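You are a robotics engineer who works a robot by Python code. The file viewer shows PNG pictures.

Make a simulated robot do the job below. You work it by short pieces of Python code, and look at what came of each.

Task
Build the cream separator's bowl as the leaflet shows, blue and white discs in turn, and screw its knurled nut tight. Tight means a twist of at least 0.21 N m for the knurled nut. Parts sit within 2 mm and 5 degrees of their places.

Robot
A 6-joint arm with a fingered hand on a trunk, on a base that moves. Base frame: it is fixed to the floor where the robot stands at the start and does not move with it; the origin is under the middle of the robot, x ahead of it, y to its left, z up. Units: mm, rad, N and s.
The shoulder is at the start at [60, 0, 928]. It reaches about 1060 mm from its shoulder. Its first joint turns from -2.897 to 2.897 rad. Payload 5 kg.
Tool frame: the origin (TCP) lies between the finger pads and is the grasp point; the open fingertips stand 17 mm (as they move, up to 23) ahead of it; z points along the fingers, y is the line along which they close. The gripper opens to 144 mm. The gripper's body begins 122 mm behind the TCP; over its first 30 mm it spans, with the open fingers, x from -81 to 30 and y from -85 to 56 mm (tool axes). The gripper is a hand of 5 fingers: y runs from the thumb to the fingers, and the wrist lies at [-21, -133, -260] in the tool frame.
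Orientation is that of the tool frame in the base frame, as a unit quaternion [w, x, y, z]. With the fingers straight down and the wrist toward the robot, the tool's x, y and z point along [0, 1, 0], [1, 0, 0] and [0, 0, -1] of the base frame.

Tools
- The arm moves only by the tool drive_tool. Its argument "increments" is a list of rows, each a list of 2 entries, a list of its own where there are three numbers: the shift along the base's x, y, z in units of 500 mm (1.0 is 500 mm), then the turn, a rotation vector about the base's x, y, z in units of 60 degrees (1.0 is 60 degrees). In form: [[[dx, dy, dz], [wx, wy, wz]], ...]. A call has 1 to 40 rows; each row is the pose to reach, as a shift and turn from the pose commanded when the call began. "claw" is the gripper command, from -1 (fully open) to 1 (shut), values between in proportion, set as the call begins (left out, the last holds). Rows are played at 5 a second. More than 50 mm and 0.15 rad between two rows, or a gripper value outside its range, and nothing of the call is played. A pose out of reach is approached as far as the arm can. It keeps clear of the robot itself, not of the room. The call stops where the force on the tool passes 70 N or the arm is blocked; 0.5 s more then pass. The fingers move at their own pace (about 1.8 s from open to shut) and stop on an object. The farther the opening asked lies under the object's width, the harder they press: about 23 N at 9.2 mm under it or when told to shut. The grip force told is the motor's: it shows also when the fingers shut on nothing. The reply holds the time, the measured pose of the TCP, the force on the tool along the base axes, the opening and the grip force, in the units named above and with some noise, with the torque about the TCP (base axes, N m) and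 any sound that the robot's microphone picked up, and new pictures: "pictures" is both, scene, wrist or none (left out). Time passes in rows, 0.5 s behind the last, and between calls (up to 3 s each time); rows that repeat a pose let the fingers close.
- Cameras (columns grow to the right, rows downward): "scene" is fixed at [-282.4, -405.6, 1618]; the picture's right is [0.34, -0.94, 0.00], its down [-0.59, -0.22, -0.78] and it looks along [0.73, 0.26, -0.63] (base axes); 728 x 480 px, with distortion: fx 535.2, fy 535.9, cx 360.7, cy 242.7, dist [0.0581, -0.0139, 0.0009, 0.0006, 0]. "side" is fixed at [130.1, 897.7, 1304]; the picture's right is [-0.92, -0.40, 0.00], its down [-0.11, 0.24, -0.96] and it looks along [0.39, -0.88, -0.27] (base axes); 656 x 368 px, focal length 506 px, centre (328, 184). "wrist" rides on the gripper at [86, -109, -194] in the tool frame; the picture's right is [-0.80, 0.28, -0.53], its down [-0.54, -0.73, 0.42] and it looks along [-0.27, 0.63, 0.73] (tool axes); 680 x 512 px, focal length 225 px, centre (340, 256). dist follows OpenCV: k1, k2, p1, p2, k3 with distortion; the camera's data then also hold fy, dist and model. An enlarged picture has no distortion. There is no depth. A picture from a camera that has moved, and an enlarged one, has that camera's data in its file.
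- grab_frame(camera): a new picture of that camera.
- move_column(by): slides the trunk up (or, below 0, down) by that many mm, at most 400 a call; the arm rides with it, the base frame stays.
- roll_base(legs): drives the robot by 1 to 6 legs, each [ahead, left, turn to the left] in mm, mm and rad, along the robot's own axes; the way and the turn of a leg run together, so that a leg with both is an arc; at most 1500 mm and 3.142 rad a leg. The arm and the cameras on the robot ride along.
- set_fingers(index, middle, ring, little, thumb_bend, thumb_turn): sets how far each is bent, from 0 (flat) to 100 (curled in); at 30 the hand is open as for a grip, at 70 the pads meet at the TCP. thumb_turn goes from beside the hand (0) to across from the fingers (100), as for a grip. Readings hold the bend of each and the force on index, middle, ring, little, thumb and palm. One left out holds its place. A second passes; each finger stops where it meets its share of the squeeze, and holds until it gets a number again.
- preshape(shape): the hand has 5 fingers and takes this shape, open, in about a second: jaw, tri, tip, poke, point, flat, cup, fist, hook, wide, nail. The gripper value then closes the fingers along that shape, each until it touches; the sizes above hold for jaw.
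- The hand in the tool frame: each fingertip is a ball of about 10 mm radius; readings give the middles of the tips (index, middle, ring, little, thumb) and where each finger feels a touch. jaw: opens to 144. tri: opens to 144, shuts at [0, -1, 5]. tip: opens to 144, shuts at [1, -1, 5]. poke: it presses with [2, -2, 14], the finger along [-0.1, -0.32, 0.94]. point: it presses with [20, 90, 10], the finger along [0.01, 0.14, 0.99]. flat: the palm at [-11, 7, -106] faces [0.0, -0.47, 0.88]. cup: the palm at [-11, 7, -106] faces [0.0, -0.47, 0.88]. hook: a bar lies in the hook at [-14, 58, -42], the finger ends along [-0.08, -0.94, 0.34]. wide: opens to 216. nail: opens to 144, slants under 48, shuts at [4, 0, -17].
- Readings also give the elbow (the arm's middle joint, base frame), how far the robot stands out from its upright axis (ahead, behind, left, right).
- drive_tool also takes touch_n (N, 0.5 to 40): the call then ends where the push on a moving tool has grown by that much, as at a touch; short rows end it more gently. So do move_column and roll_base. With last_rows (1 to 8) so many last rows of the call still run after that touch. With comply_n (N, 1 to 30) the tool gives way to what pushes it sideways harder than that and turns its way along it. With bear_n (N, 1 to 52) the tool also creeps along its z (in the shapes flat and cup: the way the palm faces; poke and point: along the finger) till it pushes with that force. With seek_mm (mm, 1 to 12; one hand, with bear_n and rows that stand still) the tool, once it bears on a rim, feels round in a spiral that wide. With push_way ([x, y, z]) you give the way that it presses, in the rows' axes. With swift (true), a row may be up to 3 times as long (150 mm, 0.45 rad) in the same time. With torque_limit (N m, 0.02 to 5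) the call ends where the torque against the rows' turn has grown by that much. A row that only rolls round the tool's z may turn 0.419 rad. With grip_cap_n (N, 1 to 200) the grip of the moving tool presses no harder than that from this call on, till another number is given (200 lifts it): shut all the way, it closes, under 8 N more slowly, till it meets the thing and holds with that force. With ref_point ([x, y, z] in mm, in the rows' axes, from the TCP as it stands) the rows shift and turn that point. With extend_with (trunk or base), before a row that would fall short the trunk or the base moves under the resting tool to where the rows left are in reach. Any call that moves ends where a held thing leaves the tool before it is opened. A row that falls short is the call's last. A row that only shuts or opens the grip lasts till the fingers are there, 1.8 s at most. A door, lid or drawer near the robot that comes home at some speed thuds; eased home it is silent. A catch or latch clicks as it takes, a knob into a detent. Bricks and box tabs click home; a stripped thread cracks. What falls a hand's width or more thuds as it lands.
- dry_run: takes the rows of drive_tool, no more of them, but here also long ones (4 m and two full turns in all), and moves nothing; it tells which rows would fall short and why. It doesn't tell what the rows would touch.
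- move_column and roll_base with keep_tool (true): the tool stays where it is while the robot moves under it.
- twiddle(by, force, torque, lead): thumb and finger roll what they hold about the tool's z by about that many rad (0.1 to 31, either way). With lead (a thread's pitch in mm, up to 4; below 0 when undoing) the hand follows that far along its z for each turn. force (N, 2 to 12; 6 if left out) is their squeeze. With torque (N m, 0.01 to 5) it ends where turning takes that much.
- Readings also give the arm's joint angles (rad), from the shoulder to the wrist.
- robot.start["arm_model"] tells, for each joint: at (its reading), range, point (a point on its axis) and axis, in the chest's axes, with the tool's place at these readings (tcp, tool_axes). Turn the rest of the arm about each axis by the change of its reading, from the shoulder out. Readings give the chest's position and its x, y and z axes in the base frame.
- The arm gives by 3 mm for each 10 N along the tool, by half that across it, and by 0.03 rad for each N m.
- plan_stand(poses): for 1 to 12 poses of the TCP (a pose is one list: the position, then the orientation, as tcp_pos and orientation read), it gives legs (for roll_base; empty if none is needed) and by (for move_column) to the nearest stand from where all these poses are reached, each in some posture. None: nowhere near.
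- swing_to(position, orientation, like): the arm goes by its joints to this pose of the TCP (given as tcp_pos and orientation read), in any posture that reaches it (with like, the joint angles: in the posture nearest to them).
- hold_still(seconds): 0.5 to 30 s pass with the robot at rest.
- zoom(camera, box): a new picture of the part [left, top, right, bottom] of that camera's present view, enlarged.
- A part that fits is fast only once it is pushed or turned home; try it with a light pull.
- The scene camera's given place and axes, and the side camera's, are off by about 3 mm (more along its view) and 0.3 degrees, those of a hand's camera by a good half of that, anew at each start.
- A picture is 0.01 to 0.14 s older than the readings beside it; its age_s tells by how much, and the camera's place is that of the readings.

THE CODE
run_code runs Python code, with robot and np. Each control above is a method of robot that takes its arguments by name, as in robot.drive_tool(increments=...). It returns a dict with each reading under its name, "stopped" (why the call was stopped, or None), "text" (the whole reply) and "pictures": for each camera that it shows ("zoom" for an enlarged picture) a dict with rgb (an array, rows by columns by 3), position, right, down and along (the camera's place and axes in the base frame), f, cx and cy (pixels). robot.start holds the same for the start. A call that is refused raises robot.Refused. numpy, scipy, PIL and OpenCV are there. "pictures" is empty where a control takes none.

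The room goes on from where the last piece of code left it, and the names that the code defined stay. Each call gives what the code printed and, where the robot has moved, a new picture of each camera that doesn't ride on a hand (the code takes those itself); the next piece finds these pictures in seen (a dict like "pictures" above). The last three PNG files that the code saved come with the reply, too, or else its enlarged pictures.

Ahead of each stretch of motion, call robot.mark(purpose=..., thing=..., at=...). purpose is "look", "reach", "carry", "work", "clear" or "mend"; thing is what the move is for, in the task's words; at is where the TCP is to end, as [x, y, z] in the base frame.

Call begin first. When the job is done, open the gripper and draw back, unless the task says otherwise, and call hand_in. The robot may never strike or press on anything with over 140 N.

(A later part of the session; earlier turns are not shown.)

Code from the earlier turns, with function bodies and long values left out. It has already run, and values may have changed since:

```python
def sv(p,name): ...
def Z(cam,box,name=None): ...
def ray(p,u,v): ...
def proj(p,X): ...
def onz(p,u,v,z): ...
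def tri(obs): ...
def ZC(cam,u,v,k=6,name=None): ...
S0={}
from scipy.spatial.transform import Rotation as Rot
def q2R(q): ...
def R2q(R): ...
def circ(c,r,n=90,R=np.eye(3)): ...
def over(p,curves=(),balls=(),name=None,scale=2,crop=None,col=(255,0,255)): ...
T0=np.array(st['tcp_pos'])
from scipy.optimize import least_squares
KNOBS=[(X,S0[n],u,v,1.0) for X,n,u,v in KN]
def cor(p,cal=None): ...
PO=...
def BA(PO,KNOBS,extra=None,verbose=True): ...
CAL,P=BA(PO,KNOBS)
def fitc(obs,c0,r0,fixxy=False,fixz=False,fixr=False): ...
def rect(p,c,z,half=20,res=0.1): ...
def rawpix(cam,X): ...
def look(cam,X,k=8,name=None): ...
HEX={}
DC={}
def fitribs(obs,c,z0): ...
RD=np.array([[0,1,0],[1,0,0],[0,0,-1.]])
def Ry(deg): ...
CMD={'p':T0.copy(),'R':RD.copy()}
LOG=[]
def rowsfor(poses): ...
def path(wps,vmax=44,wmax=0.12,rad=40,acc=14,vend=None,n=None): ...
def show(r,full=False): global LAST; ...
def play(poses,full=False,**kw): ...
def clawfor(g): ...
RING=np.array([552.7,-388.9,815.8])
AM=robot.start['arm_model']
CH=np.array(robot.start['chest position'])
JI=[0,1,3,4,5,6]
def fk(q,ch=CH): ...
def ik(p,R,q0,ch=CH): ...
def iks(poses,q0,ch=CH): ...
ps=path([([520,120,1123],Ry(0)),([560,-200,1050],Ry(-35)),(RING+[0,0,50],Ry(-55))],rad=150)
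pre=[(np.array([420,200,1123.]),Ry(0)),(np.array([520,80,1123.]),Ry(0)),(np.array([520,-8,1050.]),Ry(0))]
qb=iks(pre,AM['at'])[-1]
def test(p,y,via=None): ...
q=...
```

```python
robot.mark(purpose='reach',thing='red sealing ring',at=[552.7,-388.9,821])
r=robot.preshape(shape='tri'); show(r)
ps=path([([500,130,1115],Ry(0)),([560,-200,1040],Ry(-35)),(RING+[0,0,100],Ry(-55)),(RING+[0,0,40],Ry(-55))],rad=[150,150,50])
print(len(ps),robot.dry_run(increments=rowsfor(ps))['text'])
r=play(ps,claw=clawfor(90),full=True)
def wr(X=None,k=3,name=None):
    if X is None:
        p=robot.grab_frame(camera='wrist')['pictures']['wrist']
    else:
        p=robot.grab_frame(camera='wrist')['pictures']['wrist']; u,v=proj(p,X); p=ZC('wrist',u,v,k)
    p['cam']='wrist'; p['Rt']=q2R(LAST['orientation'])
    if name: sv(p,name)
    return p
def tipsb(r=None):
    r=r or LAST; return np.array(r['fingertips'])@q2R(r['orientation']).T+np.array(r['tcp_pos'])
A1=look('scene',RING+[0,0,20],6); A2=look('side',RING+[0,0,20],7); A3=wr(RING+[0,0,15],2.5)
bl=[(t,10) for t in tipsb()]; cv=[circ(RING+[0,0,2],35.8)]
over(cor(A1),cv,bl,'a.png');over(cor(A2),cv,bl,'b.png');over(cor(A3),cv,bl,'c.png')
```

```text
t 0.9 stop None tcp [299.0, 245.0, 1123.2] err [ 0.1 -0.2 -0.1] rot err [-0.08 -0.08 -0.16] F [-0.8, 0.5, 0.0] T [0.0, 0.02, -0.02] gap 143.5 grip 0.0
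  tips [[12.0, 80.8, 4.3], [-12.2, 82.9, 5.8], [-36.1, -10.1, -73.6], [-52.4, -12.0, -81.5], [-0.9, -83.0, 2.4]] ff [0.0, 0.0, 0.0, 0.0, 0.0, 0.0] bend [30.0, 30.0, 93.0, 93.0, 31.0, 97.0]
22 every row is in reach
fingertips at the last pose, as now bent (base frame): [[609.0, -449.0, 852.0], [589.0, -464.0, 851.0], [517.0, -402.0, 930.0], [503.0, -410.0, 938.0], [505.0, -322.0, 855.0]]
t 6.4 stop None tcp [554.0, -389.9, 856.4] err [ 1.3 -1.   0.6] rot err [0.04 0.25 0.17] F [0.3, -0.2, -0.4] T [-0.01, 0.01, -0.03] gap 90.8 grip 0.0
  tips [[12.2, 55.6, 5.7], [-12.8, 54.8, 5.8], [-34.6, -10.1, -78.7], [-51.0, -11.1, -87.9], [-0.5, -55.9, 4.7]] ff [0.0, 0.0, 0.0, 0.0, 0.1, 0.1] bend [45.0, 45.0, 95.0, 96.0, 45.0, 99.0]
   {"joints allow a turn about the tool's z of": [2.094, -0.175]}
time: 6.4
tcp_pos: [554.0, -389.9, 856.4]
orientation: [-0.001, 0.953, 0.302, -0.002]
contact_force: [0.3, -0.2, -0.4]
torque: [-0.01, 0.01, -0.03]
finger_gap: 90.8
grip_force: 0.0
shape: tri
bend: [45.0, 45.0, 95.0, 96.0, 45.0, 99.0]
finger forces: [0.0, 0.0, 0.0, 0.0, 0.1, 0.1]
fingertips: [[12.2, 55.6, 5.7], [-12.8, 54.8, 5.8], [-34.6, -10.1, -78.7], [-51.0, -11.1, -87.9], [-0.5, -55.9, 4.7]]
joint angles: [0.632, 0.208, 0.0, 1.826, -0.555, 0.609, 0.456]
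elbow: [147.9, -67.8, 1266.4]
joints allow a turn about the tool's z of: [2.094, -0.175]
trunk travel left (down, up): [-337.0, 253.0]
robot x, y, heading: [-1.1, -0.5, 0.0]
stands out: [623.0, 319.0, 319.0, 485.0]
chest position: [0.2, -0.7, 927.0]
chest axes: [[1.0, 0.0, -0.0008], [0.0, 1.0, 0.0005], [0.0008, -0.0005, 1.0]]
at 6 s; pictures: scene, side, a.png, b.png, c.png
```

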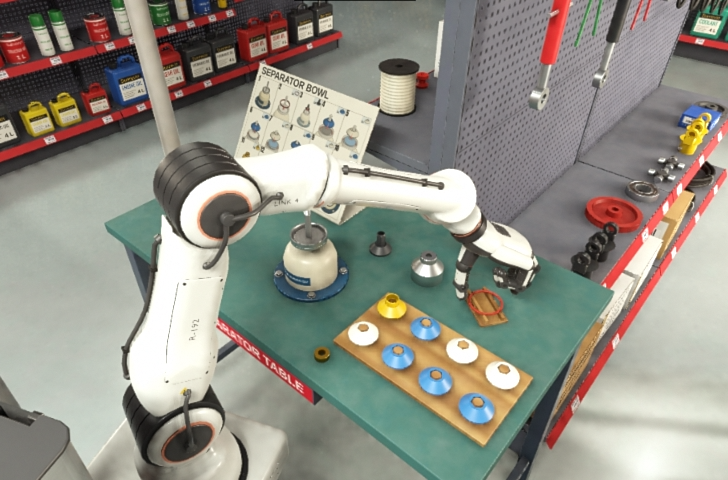

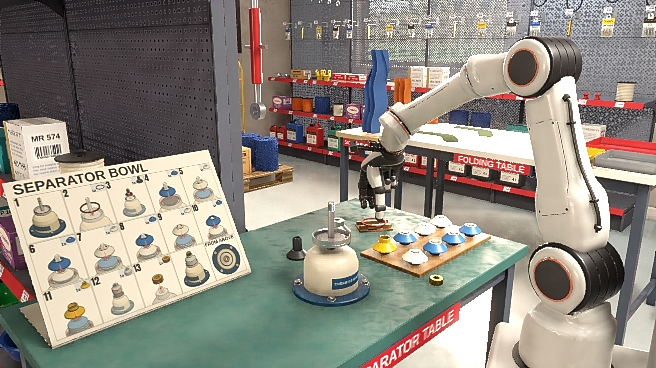

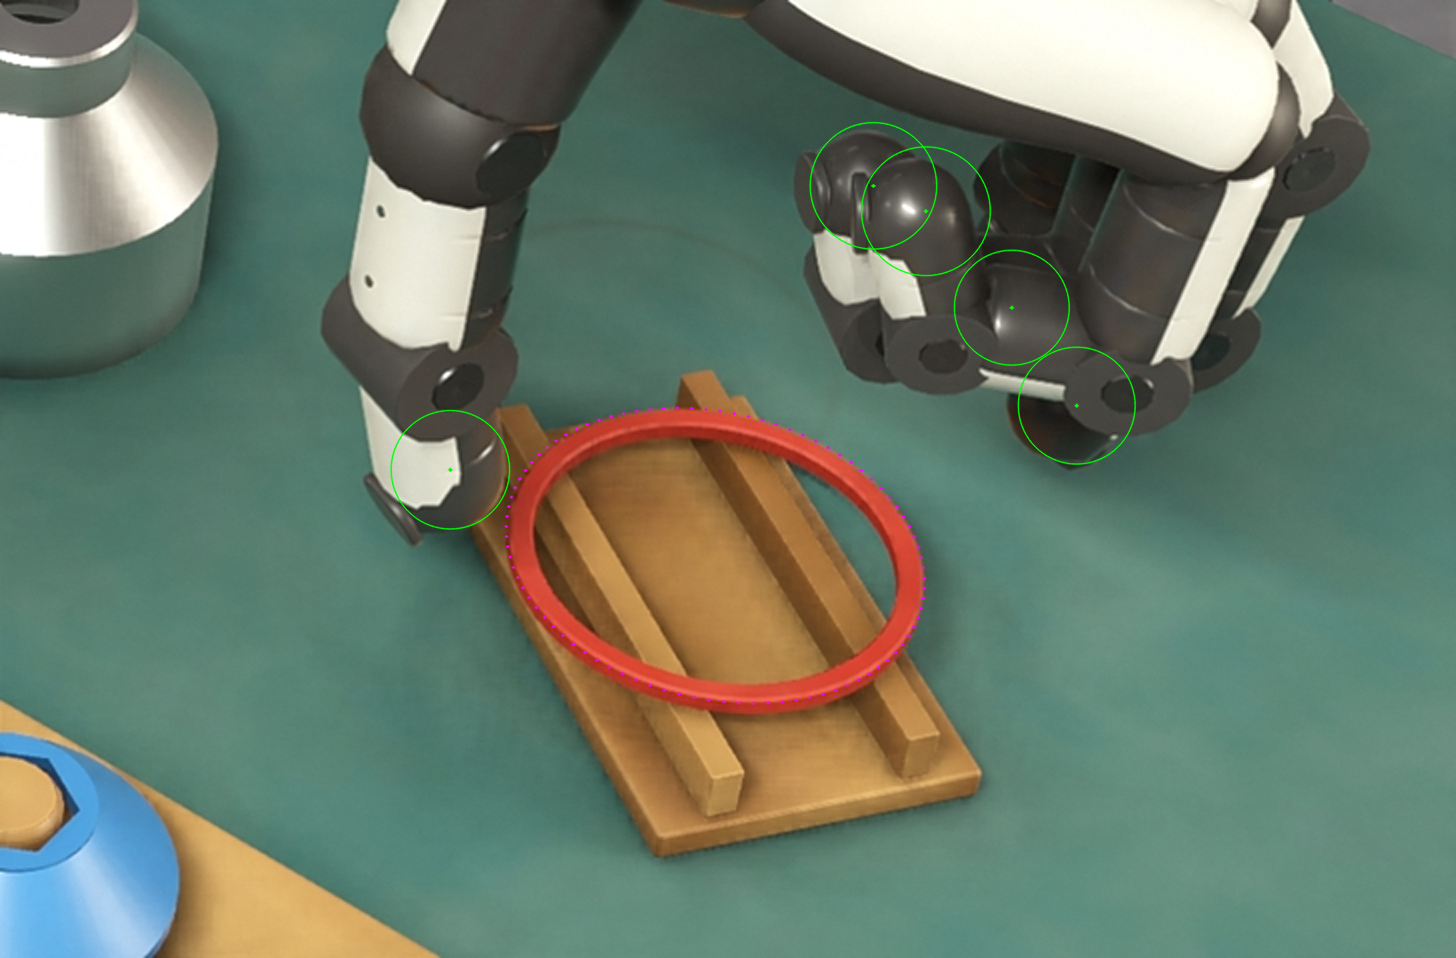

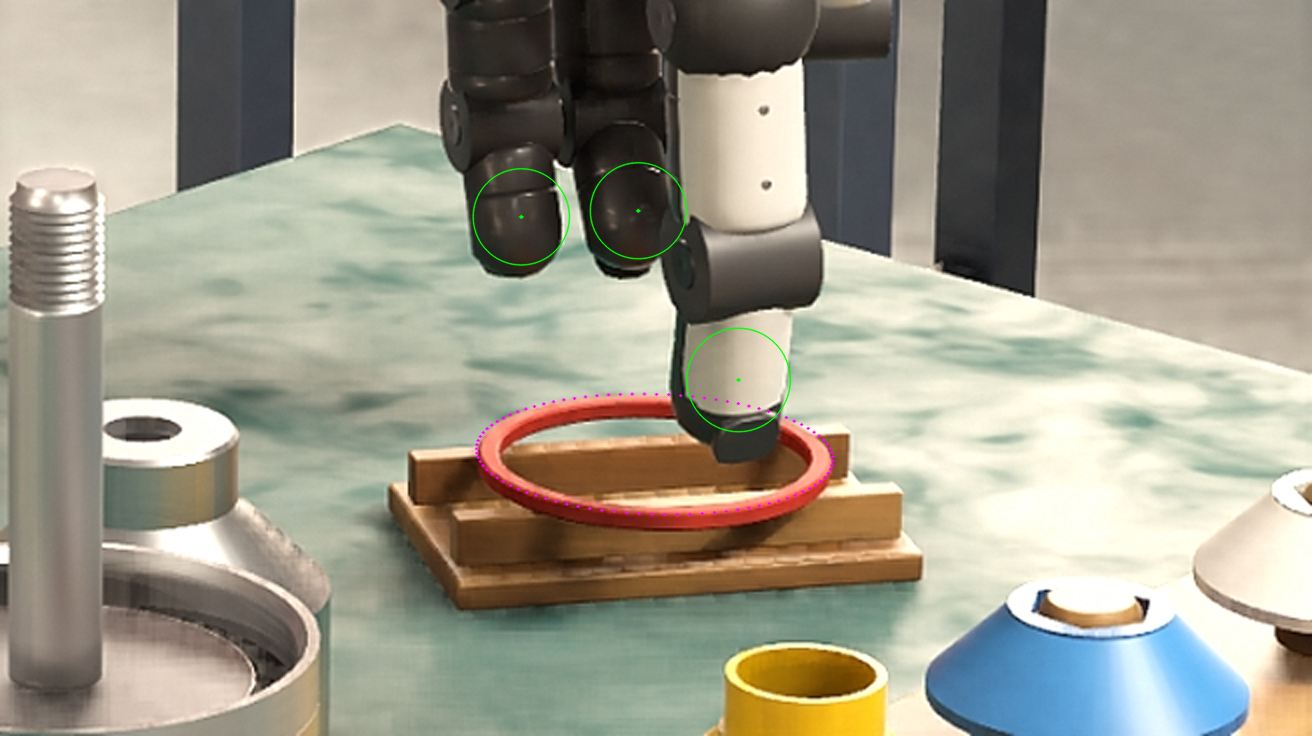

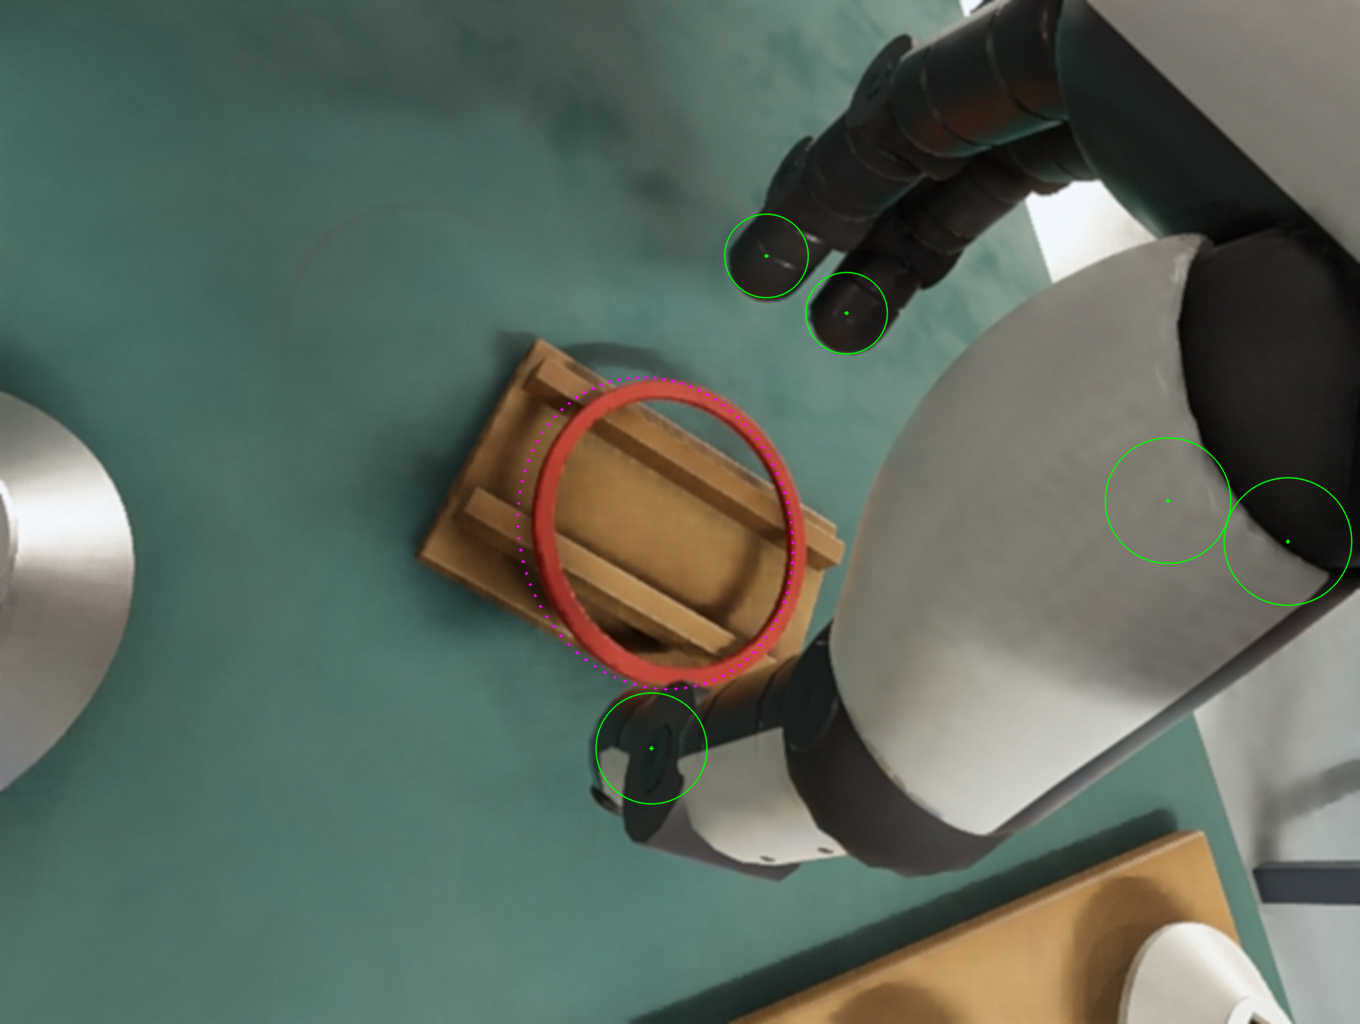

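```python
Wf=wr(name='a.png')
B1=wr(RING,4,'b.png')
B2=wr(P['Bf'],3,'c.png')
print({a:b for a,b in Wf.items() if a!='rgb'})
for k in P: print(k,proj(cor(Wf),P[k]))
```

```text
Traceback (most recent call last):
  File "code22", line 4, in <module>
    B2=wr(P['Bf'],3,'c.png')
  File "code21", line 11, in wr
    p=robot.grab_frame(camera='wrist')['pictures']['wrist']; u,v=proj(p,X); p=ZC('wrist',u,v,k)
                                                                              ~~^^^^^^^^^^^^^^^
  File "code6", line 20, in ZC
    return Z(cam,[u-w,v-h,u+w,v+h],name)
  File "code2", line 3, in Z
    r=robot.zoom(camera=cam,box=box); p=r['pictures']['zoom']
Refused: 599.0470279002599 is not a number from 0 to 512
at 6 s; pictures: a.png, b.png
```

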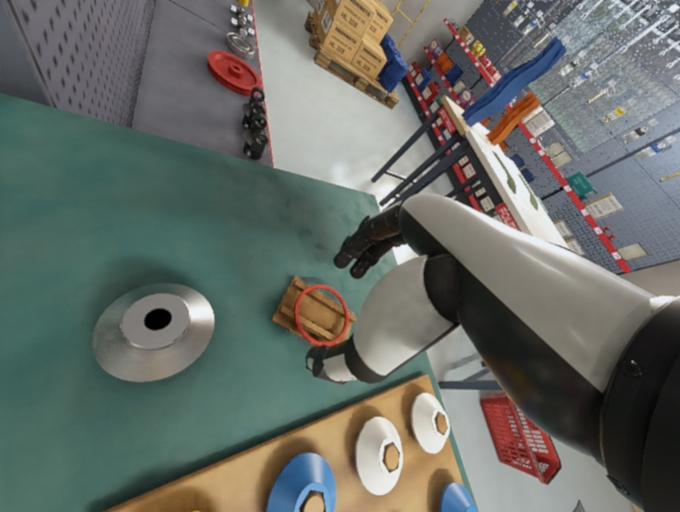

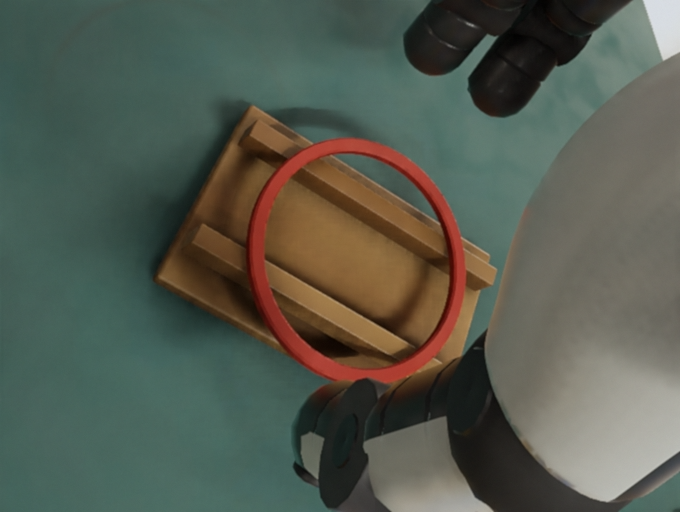

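```python
def ZC(cam,u,v,k=6,name=None):
    W,H=(728,480) if cam=='scene' else (656,368) if cam=='side' else (680,512)
    w,h=W/k/2,H/k/2
    u=float(np.clip(u,w+.01,W-w-.01)); v=float(np.clip(v,h+.01,H-h-.01))
    return Z(cam,[u-w,v-h,u+w,v+h],name)
B2=wr(P['W3'],4,'a.png'); B3=wr(P['hood'],5,'b.png')
print(proj(cor(B2),[P['W3'],P['W4'],P['Bf']]),proj(cor(B3),P['hood']))
print(Wf['position'],B1['position'],B2['position'],B3['position'],Wf['along'],B3['along'])
```

```text
[[349.76 293.59]
 [552.46 156.09]
 [ 31.31 508.21]] [370.49 255.98]
[ 561.9 -251.8 1049.7] [ 561.9 -251.8 1049.7] [ 561.9 -251.8 1049.7] [ 561.9 -251.8 1049.7] [ 0.14 -0.67 -0.73] [ 0.14 -0.67 -0.73]
at 6 s; pictures: a.png, b.png
```

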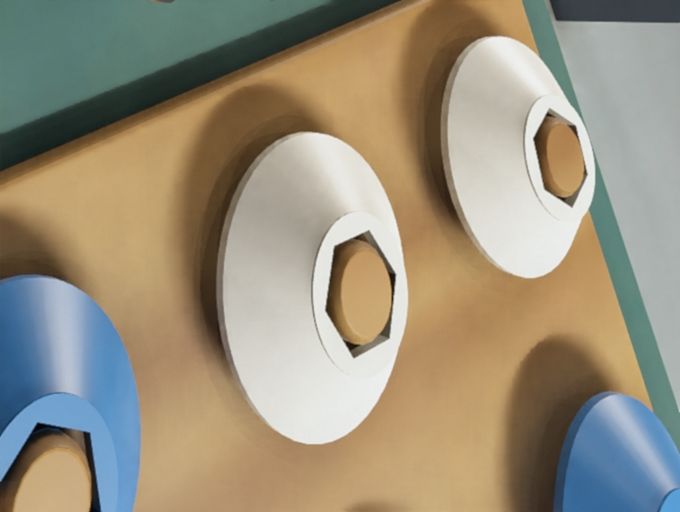

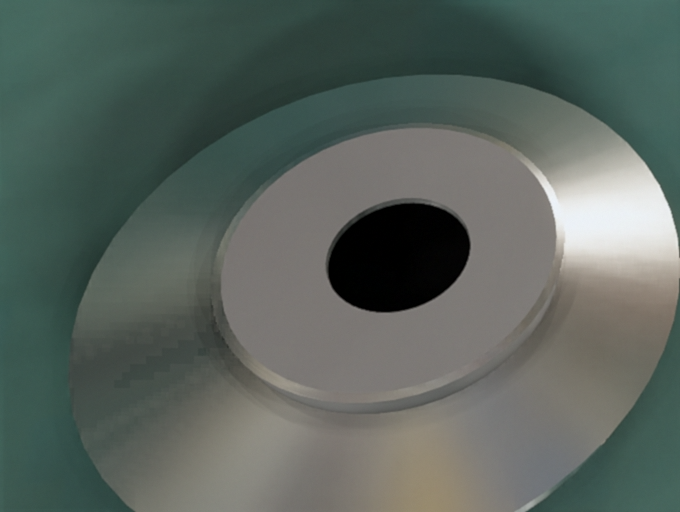

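```python
PO['W3'].append((B2,366,293,.35)); PO['W4'].append((B2,565,157,.35)); PO['hood'].append((B3,399.5,255,.35))
PO['pa']=[(S0['ring_sc'],184,163,.4),(S0['ring_sd'],231,232,.4),(B1,155,280,.4)]
PO['pb']=[(S0['ring_sc'],391,126,.4),(S0['ring_sd'],192,174,.4),(B1,251,103,.4)]
PO['r1']=[(S0['ring_sc'],222,135,.4),(B1,192,245,.4)]
PO['r2']=[(S0['ring_sc'],367,108,.4),(B1,259,119,.4)]
PO['r3']=[(S0['ring_sc'],519,350,.4),(B1,497,269,.4)]
tb=tipsb()
KNOBS+=[(tb[0],A2,258,113,1.),(tb[1],A2,314,110,1.),(tb[4],A2,364,194,1.5),(tb[4],A1,219,235,1.5),(tb[1],A1,533,201,1.5),(tb[3],A1,457.5,105,1.2),(tb[0],B1,435,44,.7),(tb[1],B1,500,86,.7)]
Pold=P
CAL,P=BA(PO,KNOBS)
print('ring outer',fitc([(S0['ring_sc'],[(231,222),(509,250),(345,134)]),(S0['ring_sd'],[(243,159),(446,159),(344,122)])],P['ring'],35))
print('ring outer wrist',fitc([(B1,[(466,280),(352,139),(250,250)])],[P['ring'][0],P['ring'][1],P['ring'][2]+2],35.8,fixr=True))
```

```text
{'scene': array([ 1.15, -0.32,  0.41, -0.38, -0.14, -0.32]), 'side': array([ 0.46, -0.72, -2.36, -0.05, -0.03, -0.18]), 'wrist': array([ 4.13, -1.15,  0.06,  0.06, -0.06,  0.27])} rms 0.6000551861787176
spindle [519.23  -9.49 991.09] [0.47 0.45 0.49] [0.1 0.1]
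rim [519.18  -9.59 919.51] [0.47 0.45 0.54] [0.3 0.2]
dist [ 659.91 -126.44  849.54] [0.6  0.53 0.64] [0.1 0. ]
hood [ 606.25 -252.96  861.59] [0.46 0.47 0.59] [0.2 0.3 0.3]
ring [ 551.28 -391.32  817.51] [0.48 0.57 0.62] [0.  0.3 0.5]
Y [ 464.86 -213.39  849.58] [0.44 0.46 0.55] [0.2 0.4 0.5]
W1 [ 380.73 -181.29  840.27] [0.42 0.45 0.5 ] [0.3 0.3 0.4]
Bf [ 434.75 -291.73  840.32] [0.42 0.47 0.5 ] [0.2 0.4 0.2]
B2 [ 350.63 -259.83  840.28] [0.41 0.49 0.5 ] [0.3 0.4 0.6]
B3 [ 320.75 -338.35  840.29] [0.4 0.5 0.5] [0.2 0.2 0.2]
B4 [ 290.82 -416.73  840.32] [0.43 0.54 0.51] [0.1 0.4 0.3]
W4 [ 374.62 -448.61  840.35] [0.38 0.46 0.5 ] [0.1 0.3 0.2 0.4]
W3 [ 404.81 -370.01  840.32] [0.38 0.43 0.5 ] [0.2 0.4 0.6 0.4]
nut [ 317.25 -120.11  812.05] [0.44 0.47 0.56] [0.1 0.1 0.1]
L1 [1001.11  339.5  1065.09] [1.56 0.85 1.18] [0.5 0.8 0.6]
L2 [ 851.1   -52.98 1064.43] [1.08 0.83 0.9 ] [0.2 0.3]
L3 [862.49 392.47 806.37] [1.48 0.83 1.3 ] [0.  0.7 2.2]
L4 [713.96   0.96 804.76] [0.99 0.79 0.99] [0.6 0.6]
L5 [751.04  39.27 843.24] [1.02 0.79 0.96] [0.2 0.2]
L6 [811.64 188.83 850.58] [1.16 0.76 1.05] [0.2 0.1 0.3]
L7 [ 927.72  198.31 1030.08] [1.3  0.8  1.03] [0.2 0.1 0.4]
L8 [1207.86    2.91 1027.74] [1.71 1.02 1.3 ] [0.2 0.4 1.4]
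pa [ 574.02 -339.    805.18] [0.46 0.53 0.65] [0.3 0.2 0.3]
pb [ 607.87 -389.52  804.84] [0.48 0.58 0.68] [0.2 0.3 0.2]
r1 [ 576.93 -347.63  815.87] [0.53 0.52 0.81] [0.1 0. ]
r2 [ 600.6  -382.63  816.15] [0.56 0.57 0.82] [0.1 0.1]
r3 [ 525.06 -433.7   815.95] [0.47 0.56 0.7 ] [0. 0.]
known [1.4 1.2 1.4 0.4 0.9 1.3 0.7 0.2 0.1 2.8 1.2 0.2 0.2 0.6 0.4 0.1 1.4 0.3]
ring outer (array([ 551.15, -390.81,  819.45]), np.float64(35.83), 0.08)
ring outer wrist (array([ 550.78, -391.97,  817.4 ]), 35.8, 0.0)
at 6 s; pictures: none, as the robot has not moved
```

```python
def err(): return np.array(LAST['tcp_pos'])-CMD['p']
def hold(n): return [(CMD['p'].copy(),CMD['R'].copy())]*n
RING=np.array([551.1,-390.9,817.4])
R=Ry(-55); tgt=RING-R@np.array([-0.3,0.5,4.6])
robot.mark(purpose='reach',thing='red sealing ring',at=list(map(float,tgt)))
r=play(path([(tgt-err(),R)],vmax=14,acc=6))
print(tgt)
r=play(hold(1),claw=1,grip_cap_n=8,full=True)
A1=look('scene',RING,7); A2=look('side',RING,8); A3=wr(RING,3)
bl=[(t,10) for t in tipsb()[[0,1,4]]]; cv=[circ(RING+[0,0,2],35.8)]
over(cor(A1),cv,bl,'a.png',1.5);over(cor(A2),cv,bl,'b.png',1.5);over(cor(A3),cv,bl,'c.png',1.5)
```

```text
t 7.7 stop None tcp [549.7, -390.7, 824.1] err [-0.06 -1.38  2.7 ] rot err [0.04 0.25 0.17] F [0.5, -0.5, -0.3] T [-0.01, 0.02, 0.04] gap 90.8 grip 0.1
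  tips [[12.2, 55.6, 5.7], [-12.8, 54.8, 5.8], [-34.6, -10.1, -78.7], [-51.0, -11.1, -87.9], [-0.5, -55.9, 4.7]] ff [0.0, 0.0, 0.0, 0.0, 0.0, 0.2] bend [45.0, 45.0, 95.0, 96.0, 45.0, 99.0]
   {"joints allow a turn about the tool's z of": [2.269, 0.0]}
[ 551.06 -390.32  822.  ]
t 9.2 stop None tcp [549.7, -390.7, 824.4] err [-0.06 -1.38  3.  ] rot err [0.04 0.25 0.17] F [-0.4, -0.1, -0.4] T [-0.03, -0.01, -0.01] gap 64.7 grip 8.1
  tips [[12.0, 42.4, 6.3], [-13.1, 41.7, 6.6], [-35.5, -9.8, -80.8], [-51.9, -11.5, -90.1], [0.1, -45.3, 3.8]] ff [2.2, 2.3, 0.0, 0.0, 4.5, 0.0] bend [52.0, 53.0, 96.0, 97.0, 52.0, 100.0]
   {'mean force': [0.05, 0.16, -0.11], 'touch': [[11.4, 33.6, 5.8], [-9.9, 32.8, 5.6], None, None, [1.2, -35.8, 4.6]], "joints allow a turn about the tool's z of": [2.269, 0.0]}
time: 9.2
tcp_pos: [549.7, -390.7, 824.4]
orientation: [-0.001, 0.953, 0.302, -0.002]
contact_force: [-0.4, -0.1, -0.4]
mean force: [0.05, 0.16, -0.11]
torque: [-0.03, -0.01, -0.01]
finger_gap: 64.7
grip_force: 8.1
shape: tri
bend: [52.0, 53.0, 96.0, 97.0, 52.0, 100.0]
finger forces: [2.2, 2.3, 0.0, 0.0, 4.5, 0.0]
fingertips: [[12.0, 42.4, 6.3], [-13.1, 41.7, 6.6], [-35.5, -9.8, -80.8], [-51.9, -11.5, -90.1], [0.1, -45.3, 3.8]]
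touch: [[11.4, 33.6, 5.8], [-9.9, 32.8, 5.6], -, -, [1.2, -35.8, 4.6]]
joint angles: [0.637, 0.234, 0.0, 1.876, -0.585, 0.524, 0.536]
elbow: [156.9, -73.2, 1265.3]
joints allow a turn about the tool's z of: [2.269, 0.0]
trunk travel left (down, up): [-337.0, 253.0]
robot x, y, heading: [-1.1, -0.5, 0.0]
stands out: [616.0, 319.0, 319.0, 479.0]
chest position: [0.2, -0.7, 927.0]
chest axes: [[1.0, 0.0, -0.0008], [0.0, 1.0, 0.0005], [0.0008, -0.0005, 1.0]]
at 9 s; pictures: scene, side, a.png, b.png, c.png
```

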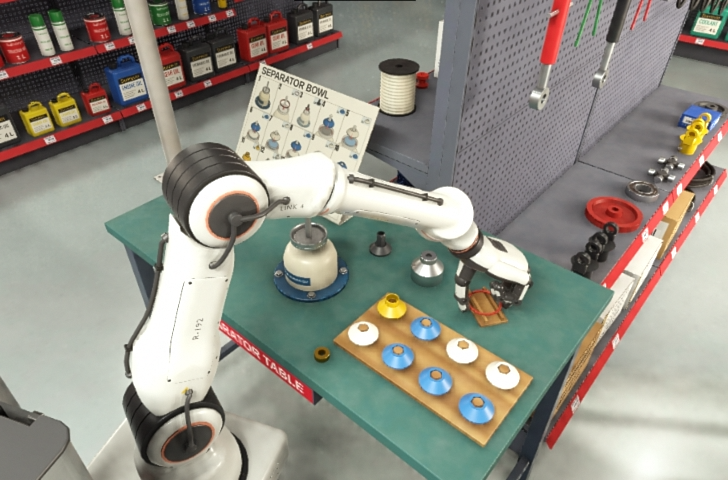

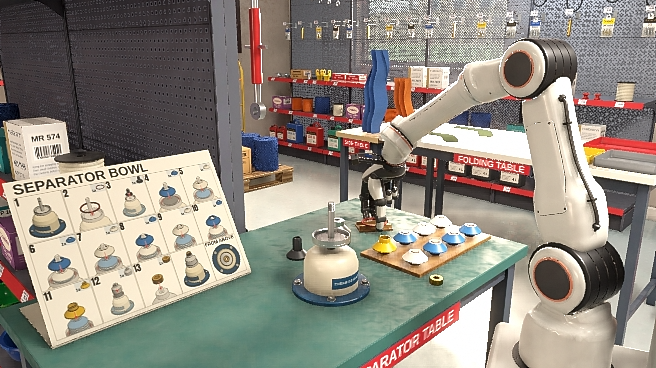

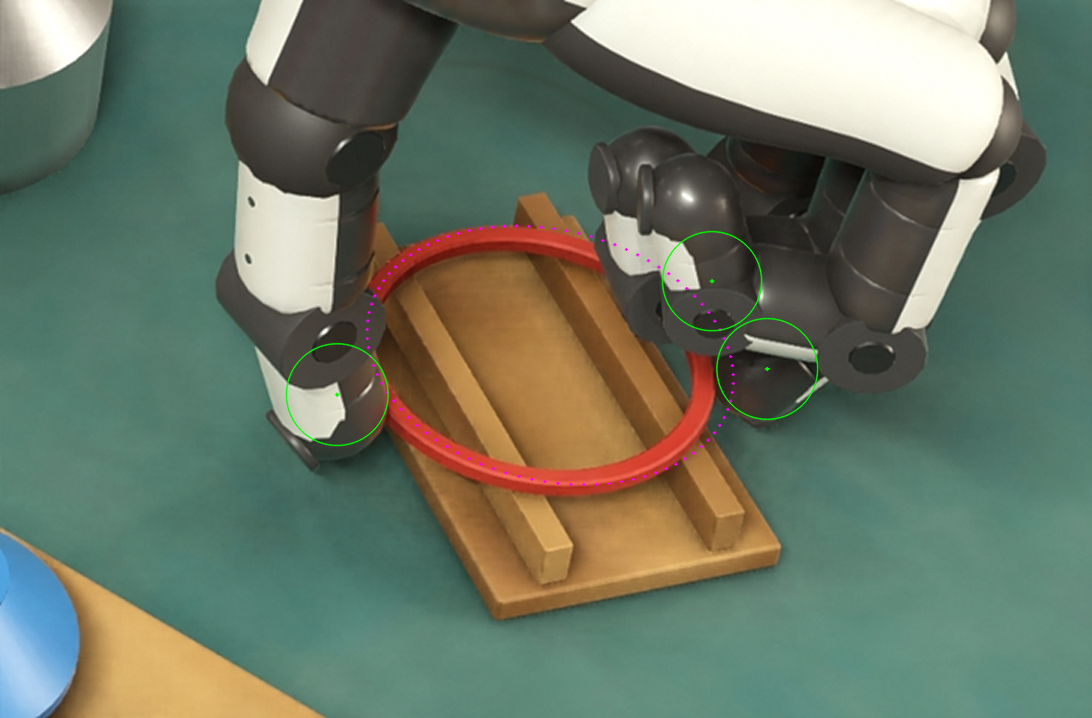

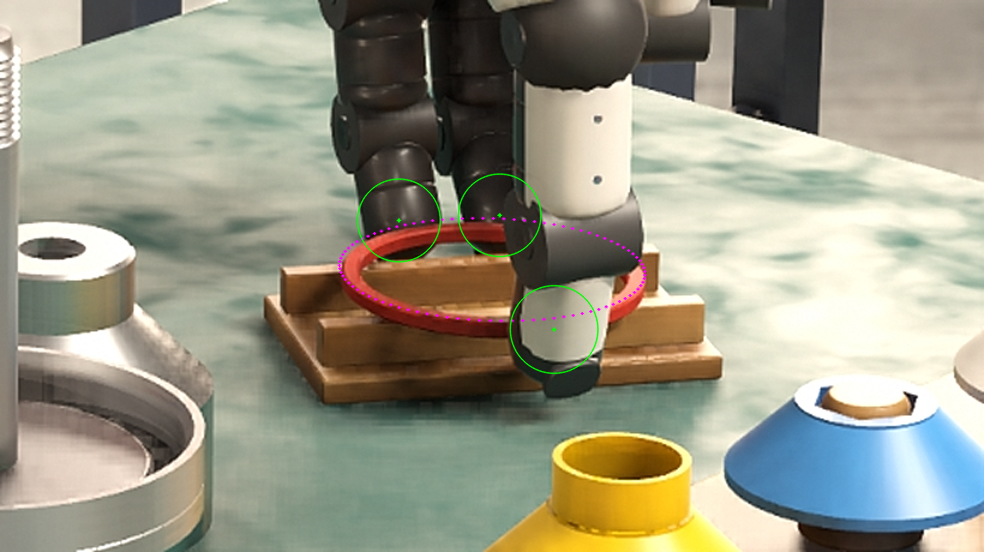

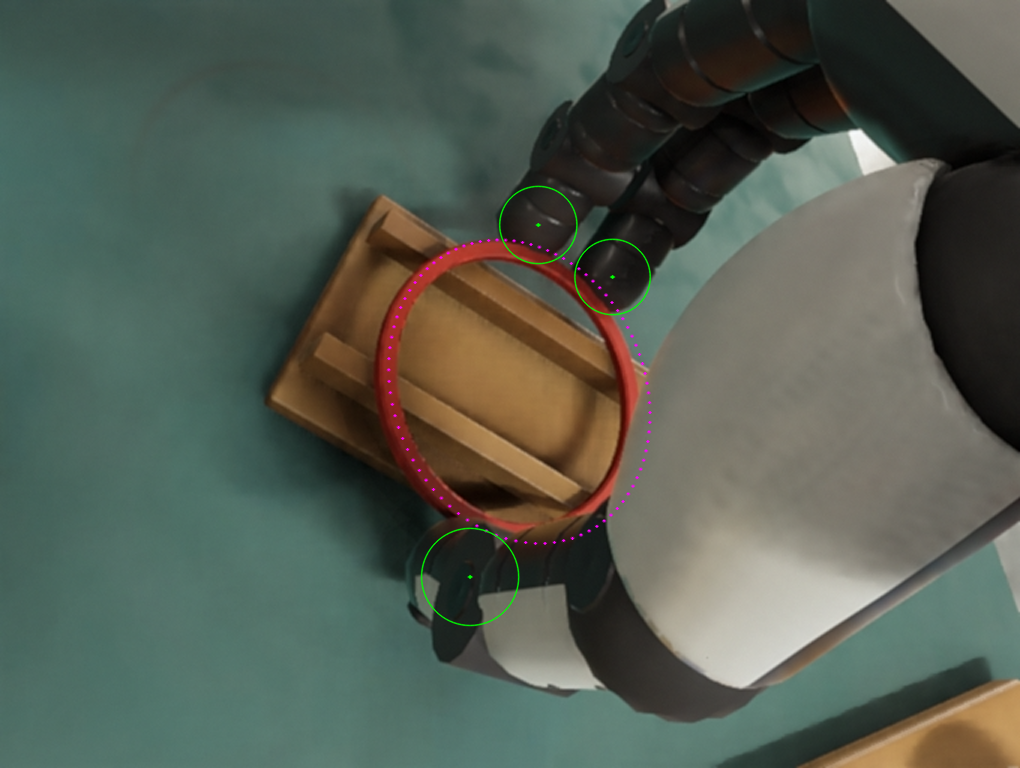

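```python
def c3(pts):
    pts=np.array(pts,float)[:,:2]; A=2*(pts[1:]-pts[0]); b=(pts[1:]**2).sum(1)-(pts[0]**2).sum(); c=np.linalg.solve(A,b); return c,np.linalg.norm(pts[0]-c)
print(c3([LAST['touch'][i] for i in(0,1,4)]),c3([LAST['fingertips'][i] for i in(0,1,4)]))
SP=np.array([519.2,-9.6]); ZS=991.1; ZRIM=920.1; ZFL=913.5
R=Ry(-10); off=np.array([1.2,-0.5,6.0])
tgt=np.r_[SP,ZRIM+18]-R@off
robot.mark(purpose='carry',thing='red sealing ring',at=list(map(float,tgt-[0,0,8])))
p0=CMD['p']
ps=path([(p0+[0,0,90],Ry(-55)),([530,-130,1040],Ry(-20)),(np.r_[tgt[:2],1040],R),(tgt,R)],rad=[60,90,28],vend=5)
print(len(ps),robot.dry_run(increments=rowsfor(ps))['text'])
for p,_ in ps: print(p)
```

```text
(array([ 2.01, -0.47]), np.float64(35.339231664328544)) (array([ 0.64, -0.72]), np.float64(44.58702048228792))
17 every row is in reach
fingertips at the last pose, as now bent (base frame): [[562.0, -7.0, 940.0], [557.0, -32.0, 940.0], [503.0, -44.0, 1027.0], [499.0, -61.0, 1036.0], [475.0, -4.0, 942.0]]
[ 549.76 -389.32  831.81]
[ 549.75 -389.22  855.22]
[ 549.3  -383.27  890.99]
[ 547.54 -360.19  923.98]
[ 544.82 -324.5   943.55]
[ 542.04 -287.95  961.67]
[ 539.25 -251.41  979.79]
[ 536.47 -214.87  997.91]
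[ 533.66 -178.15 1015.65]
[ 530.62 -139.9  1029.67]
[ 527.31 -100.06 1038.04]
[ 523.77  -59.42 1040.  ]
[ 520.26  -19.65 1035.41]
[519.48 -10.87 997.06]
[519.48 -10.87 966.4 ]
[519.48 -10.87 948.75]
[519.48 -10.87 944.1 ]
at 9 s; pictures: scene, side
```

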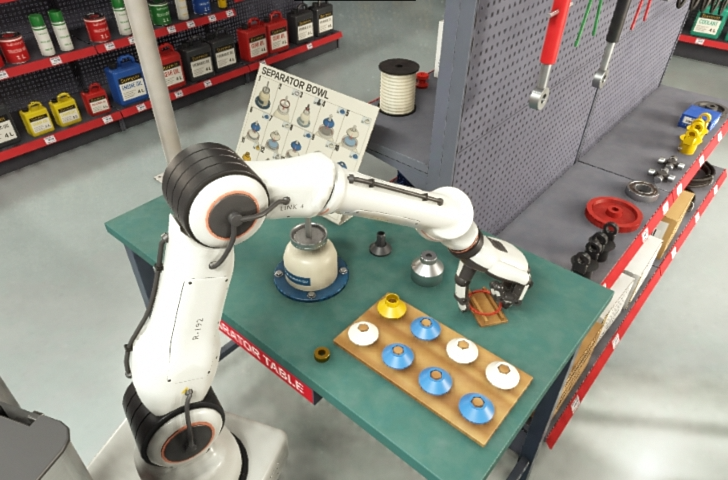

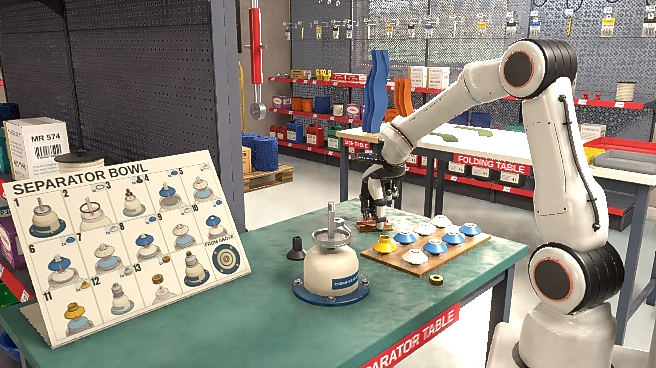

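```python
def path(wps,vmax=44,wmax=0.12,rad=40,acc=13,n=None,vz=None,start=None):
    """rounded path with bounded acceleration; vz: optional speed cap on the last leg"""
    p0,Rs0=start or (CMD['p'],CMD['R'])
    pts=[p0]+[np.array(w[0],float) for w in wps]; Rs=[Rs0]+[w[1] for w in wps]
    k=vmax/wmax
    V=[np.r_[p,Rot.from_matrix(R@Rs0.T).as_rotvec()*k] for p,R in zip(pts,Rs)]
    D=[V[0]]; rads=rad if np.ndim(rad) else [rad]*len(V)
    for i in range(1,len(V)-1):
        a,b,c=V[i-1],V[i],V[i+1]; la=np.linalg.norm(b-a); lc=np.linalg.norm(c-b)
        ra=min(rads[i-1],la*(0.8 if i==1 else .5)); rc=min(rads[i-1],lc*(0.8 if i==len(V)-2 else .5))
        s=b+(a-b)*ra/la; e=b+(c-b)*rc/lc
        for t in np.linspace(0,1,40): D.append((1-t)**2*s+2*t*(1-t)*b+t*t*e)
    D.append(V[-1]); D=np.array(D)
    nrm=lambda d:np.maximum(np.linalg.norm(d[:,:3],axis=1),np.linalg.norm(d[:,3:],axis=1))
    S=np.r_[0,np.cumsum(nrm(np.diff(D,axis=0))+1e-9)]; L=S[-1]
    M=max(int(L/3),20); s=np.linspace(0,L,M+1); h=L/M
    Q=np.array([np.interp(s,S,D[:,j]) for j in range(6)]).T
    kap=np.r_[0,np.linalg.norm(np.diff(Q[:,:3],2,axis=0),axis=1)/h**2,0]
    v=np.minimum(vmax,np.sqrt(acc/np.maximum(kap,1e-9)))
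    if vz: v[s>=S[-2]]=np.minimum(v[s>=S[-2]],vz)
    v[0]=v[-1]=0
    for i in range(1,M+1): v[i]=min(v[i],np.sqrt(v[i-1]**2+2*acc*h))
    for i in range(M-1,-1,-1): v[i]=min(v[i],np.sqrt(v[i+1]**2+2*acc*h))
    T=np.r_[0,np.cumsum(2*h/(v[1:]+v[:-1]))]; N=max(int(np.ceil(T[-1])),n or 1)
    si=np.interp(np.arange(1,N+1)*T[-1]/N,T,s)
    Q=np.array([np.interp(si,S,D[:,j]) for j in range(6)]).T
    return [(q[:3],Rot.from_rotvec(q[3:]/k).as_matrix()@Rs0) for q in Q]
ps=path([(p0+[0,0,90],Ry(-55)),([530,-130,1035],Ry(-20)),(np.r_[tgt[:2],1035],R),(tgt,R)],rad=[60,90,28],vz=25)
print(len(ps),robot.dry_run(increments=rowsfor(ps))['text'])
r=play(ps)
C=np.array(LAST['tcp_pos'])+q2R(LAST['orientation'])@off
A1=look('scene',np.r_[SP,935],7); A2=look('side',np.r_[SP,940],7); A3=wr(C,3)
bl=[(t,10) for t in tipsb()[[0,1,4]]]; cv=[circ(C+[0,0,2],35.8),circ(np.r_[SP,ZRIM],39.4)]
print(C)
over(cor(A1),cv,bl,'a.png',2);over(cor(A2),cv,bl,'b.png',2);over(cor(A3),cv,bl,'c.png',2)
```

```text
19 every row is in reach
fingertips at the last pose, as now bent (base frame): [[562.0, -7.0, 940.0], [557.0, -32.0, 940.0], [503.0, -44.0, 1027.0], [499.0, -61.0, 1036.0], [475.0, -4.0, 942.0]]
t 14.3 stop None tcp [517.2, -10.2, 945.9] err [-2.28  0.67  1.8 ] rot err [ 0.07 -0.09 -0.14] F [0.7, -0.4, 0.1] T [-0.03, 0.0, -0.02] gap 62.0 grip 8.2
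  tips [[12.8, 41.0, 5.6], [-13.8, 39.1, 5.6], [-35.3, -6.1, -92.7], [-53.1, -8.0, -99.7], [1.2, -45.0, 4.0]] ff [4.6, 2.9, 0.0, 0.0, 7.4, 0.0] bend [52.0, 54.0, 100.0, 100.0, 52.0, 100.0]
   {'touch': [[11.5, 33.6, 5.6], [-9.3, 32.0, 5.4], None, None, [2.7, -36.3, 5.1]], "joints allow a turn about the tool's z of": [3.84, -2.094]}
[516.93  -8.92 939.9 ]
at 14 s; pictures: scene, side, a.png, b.png, c.png
```

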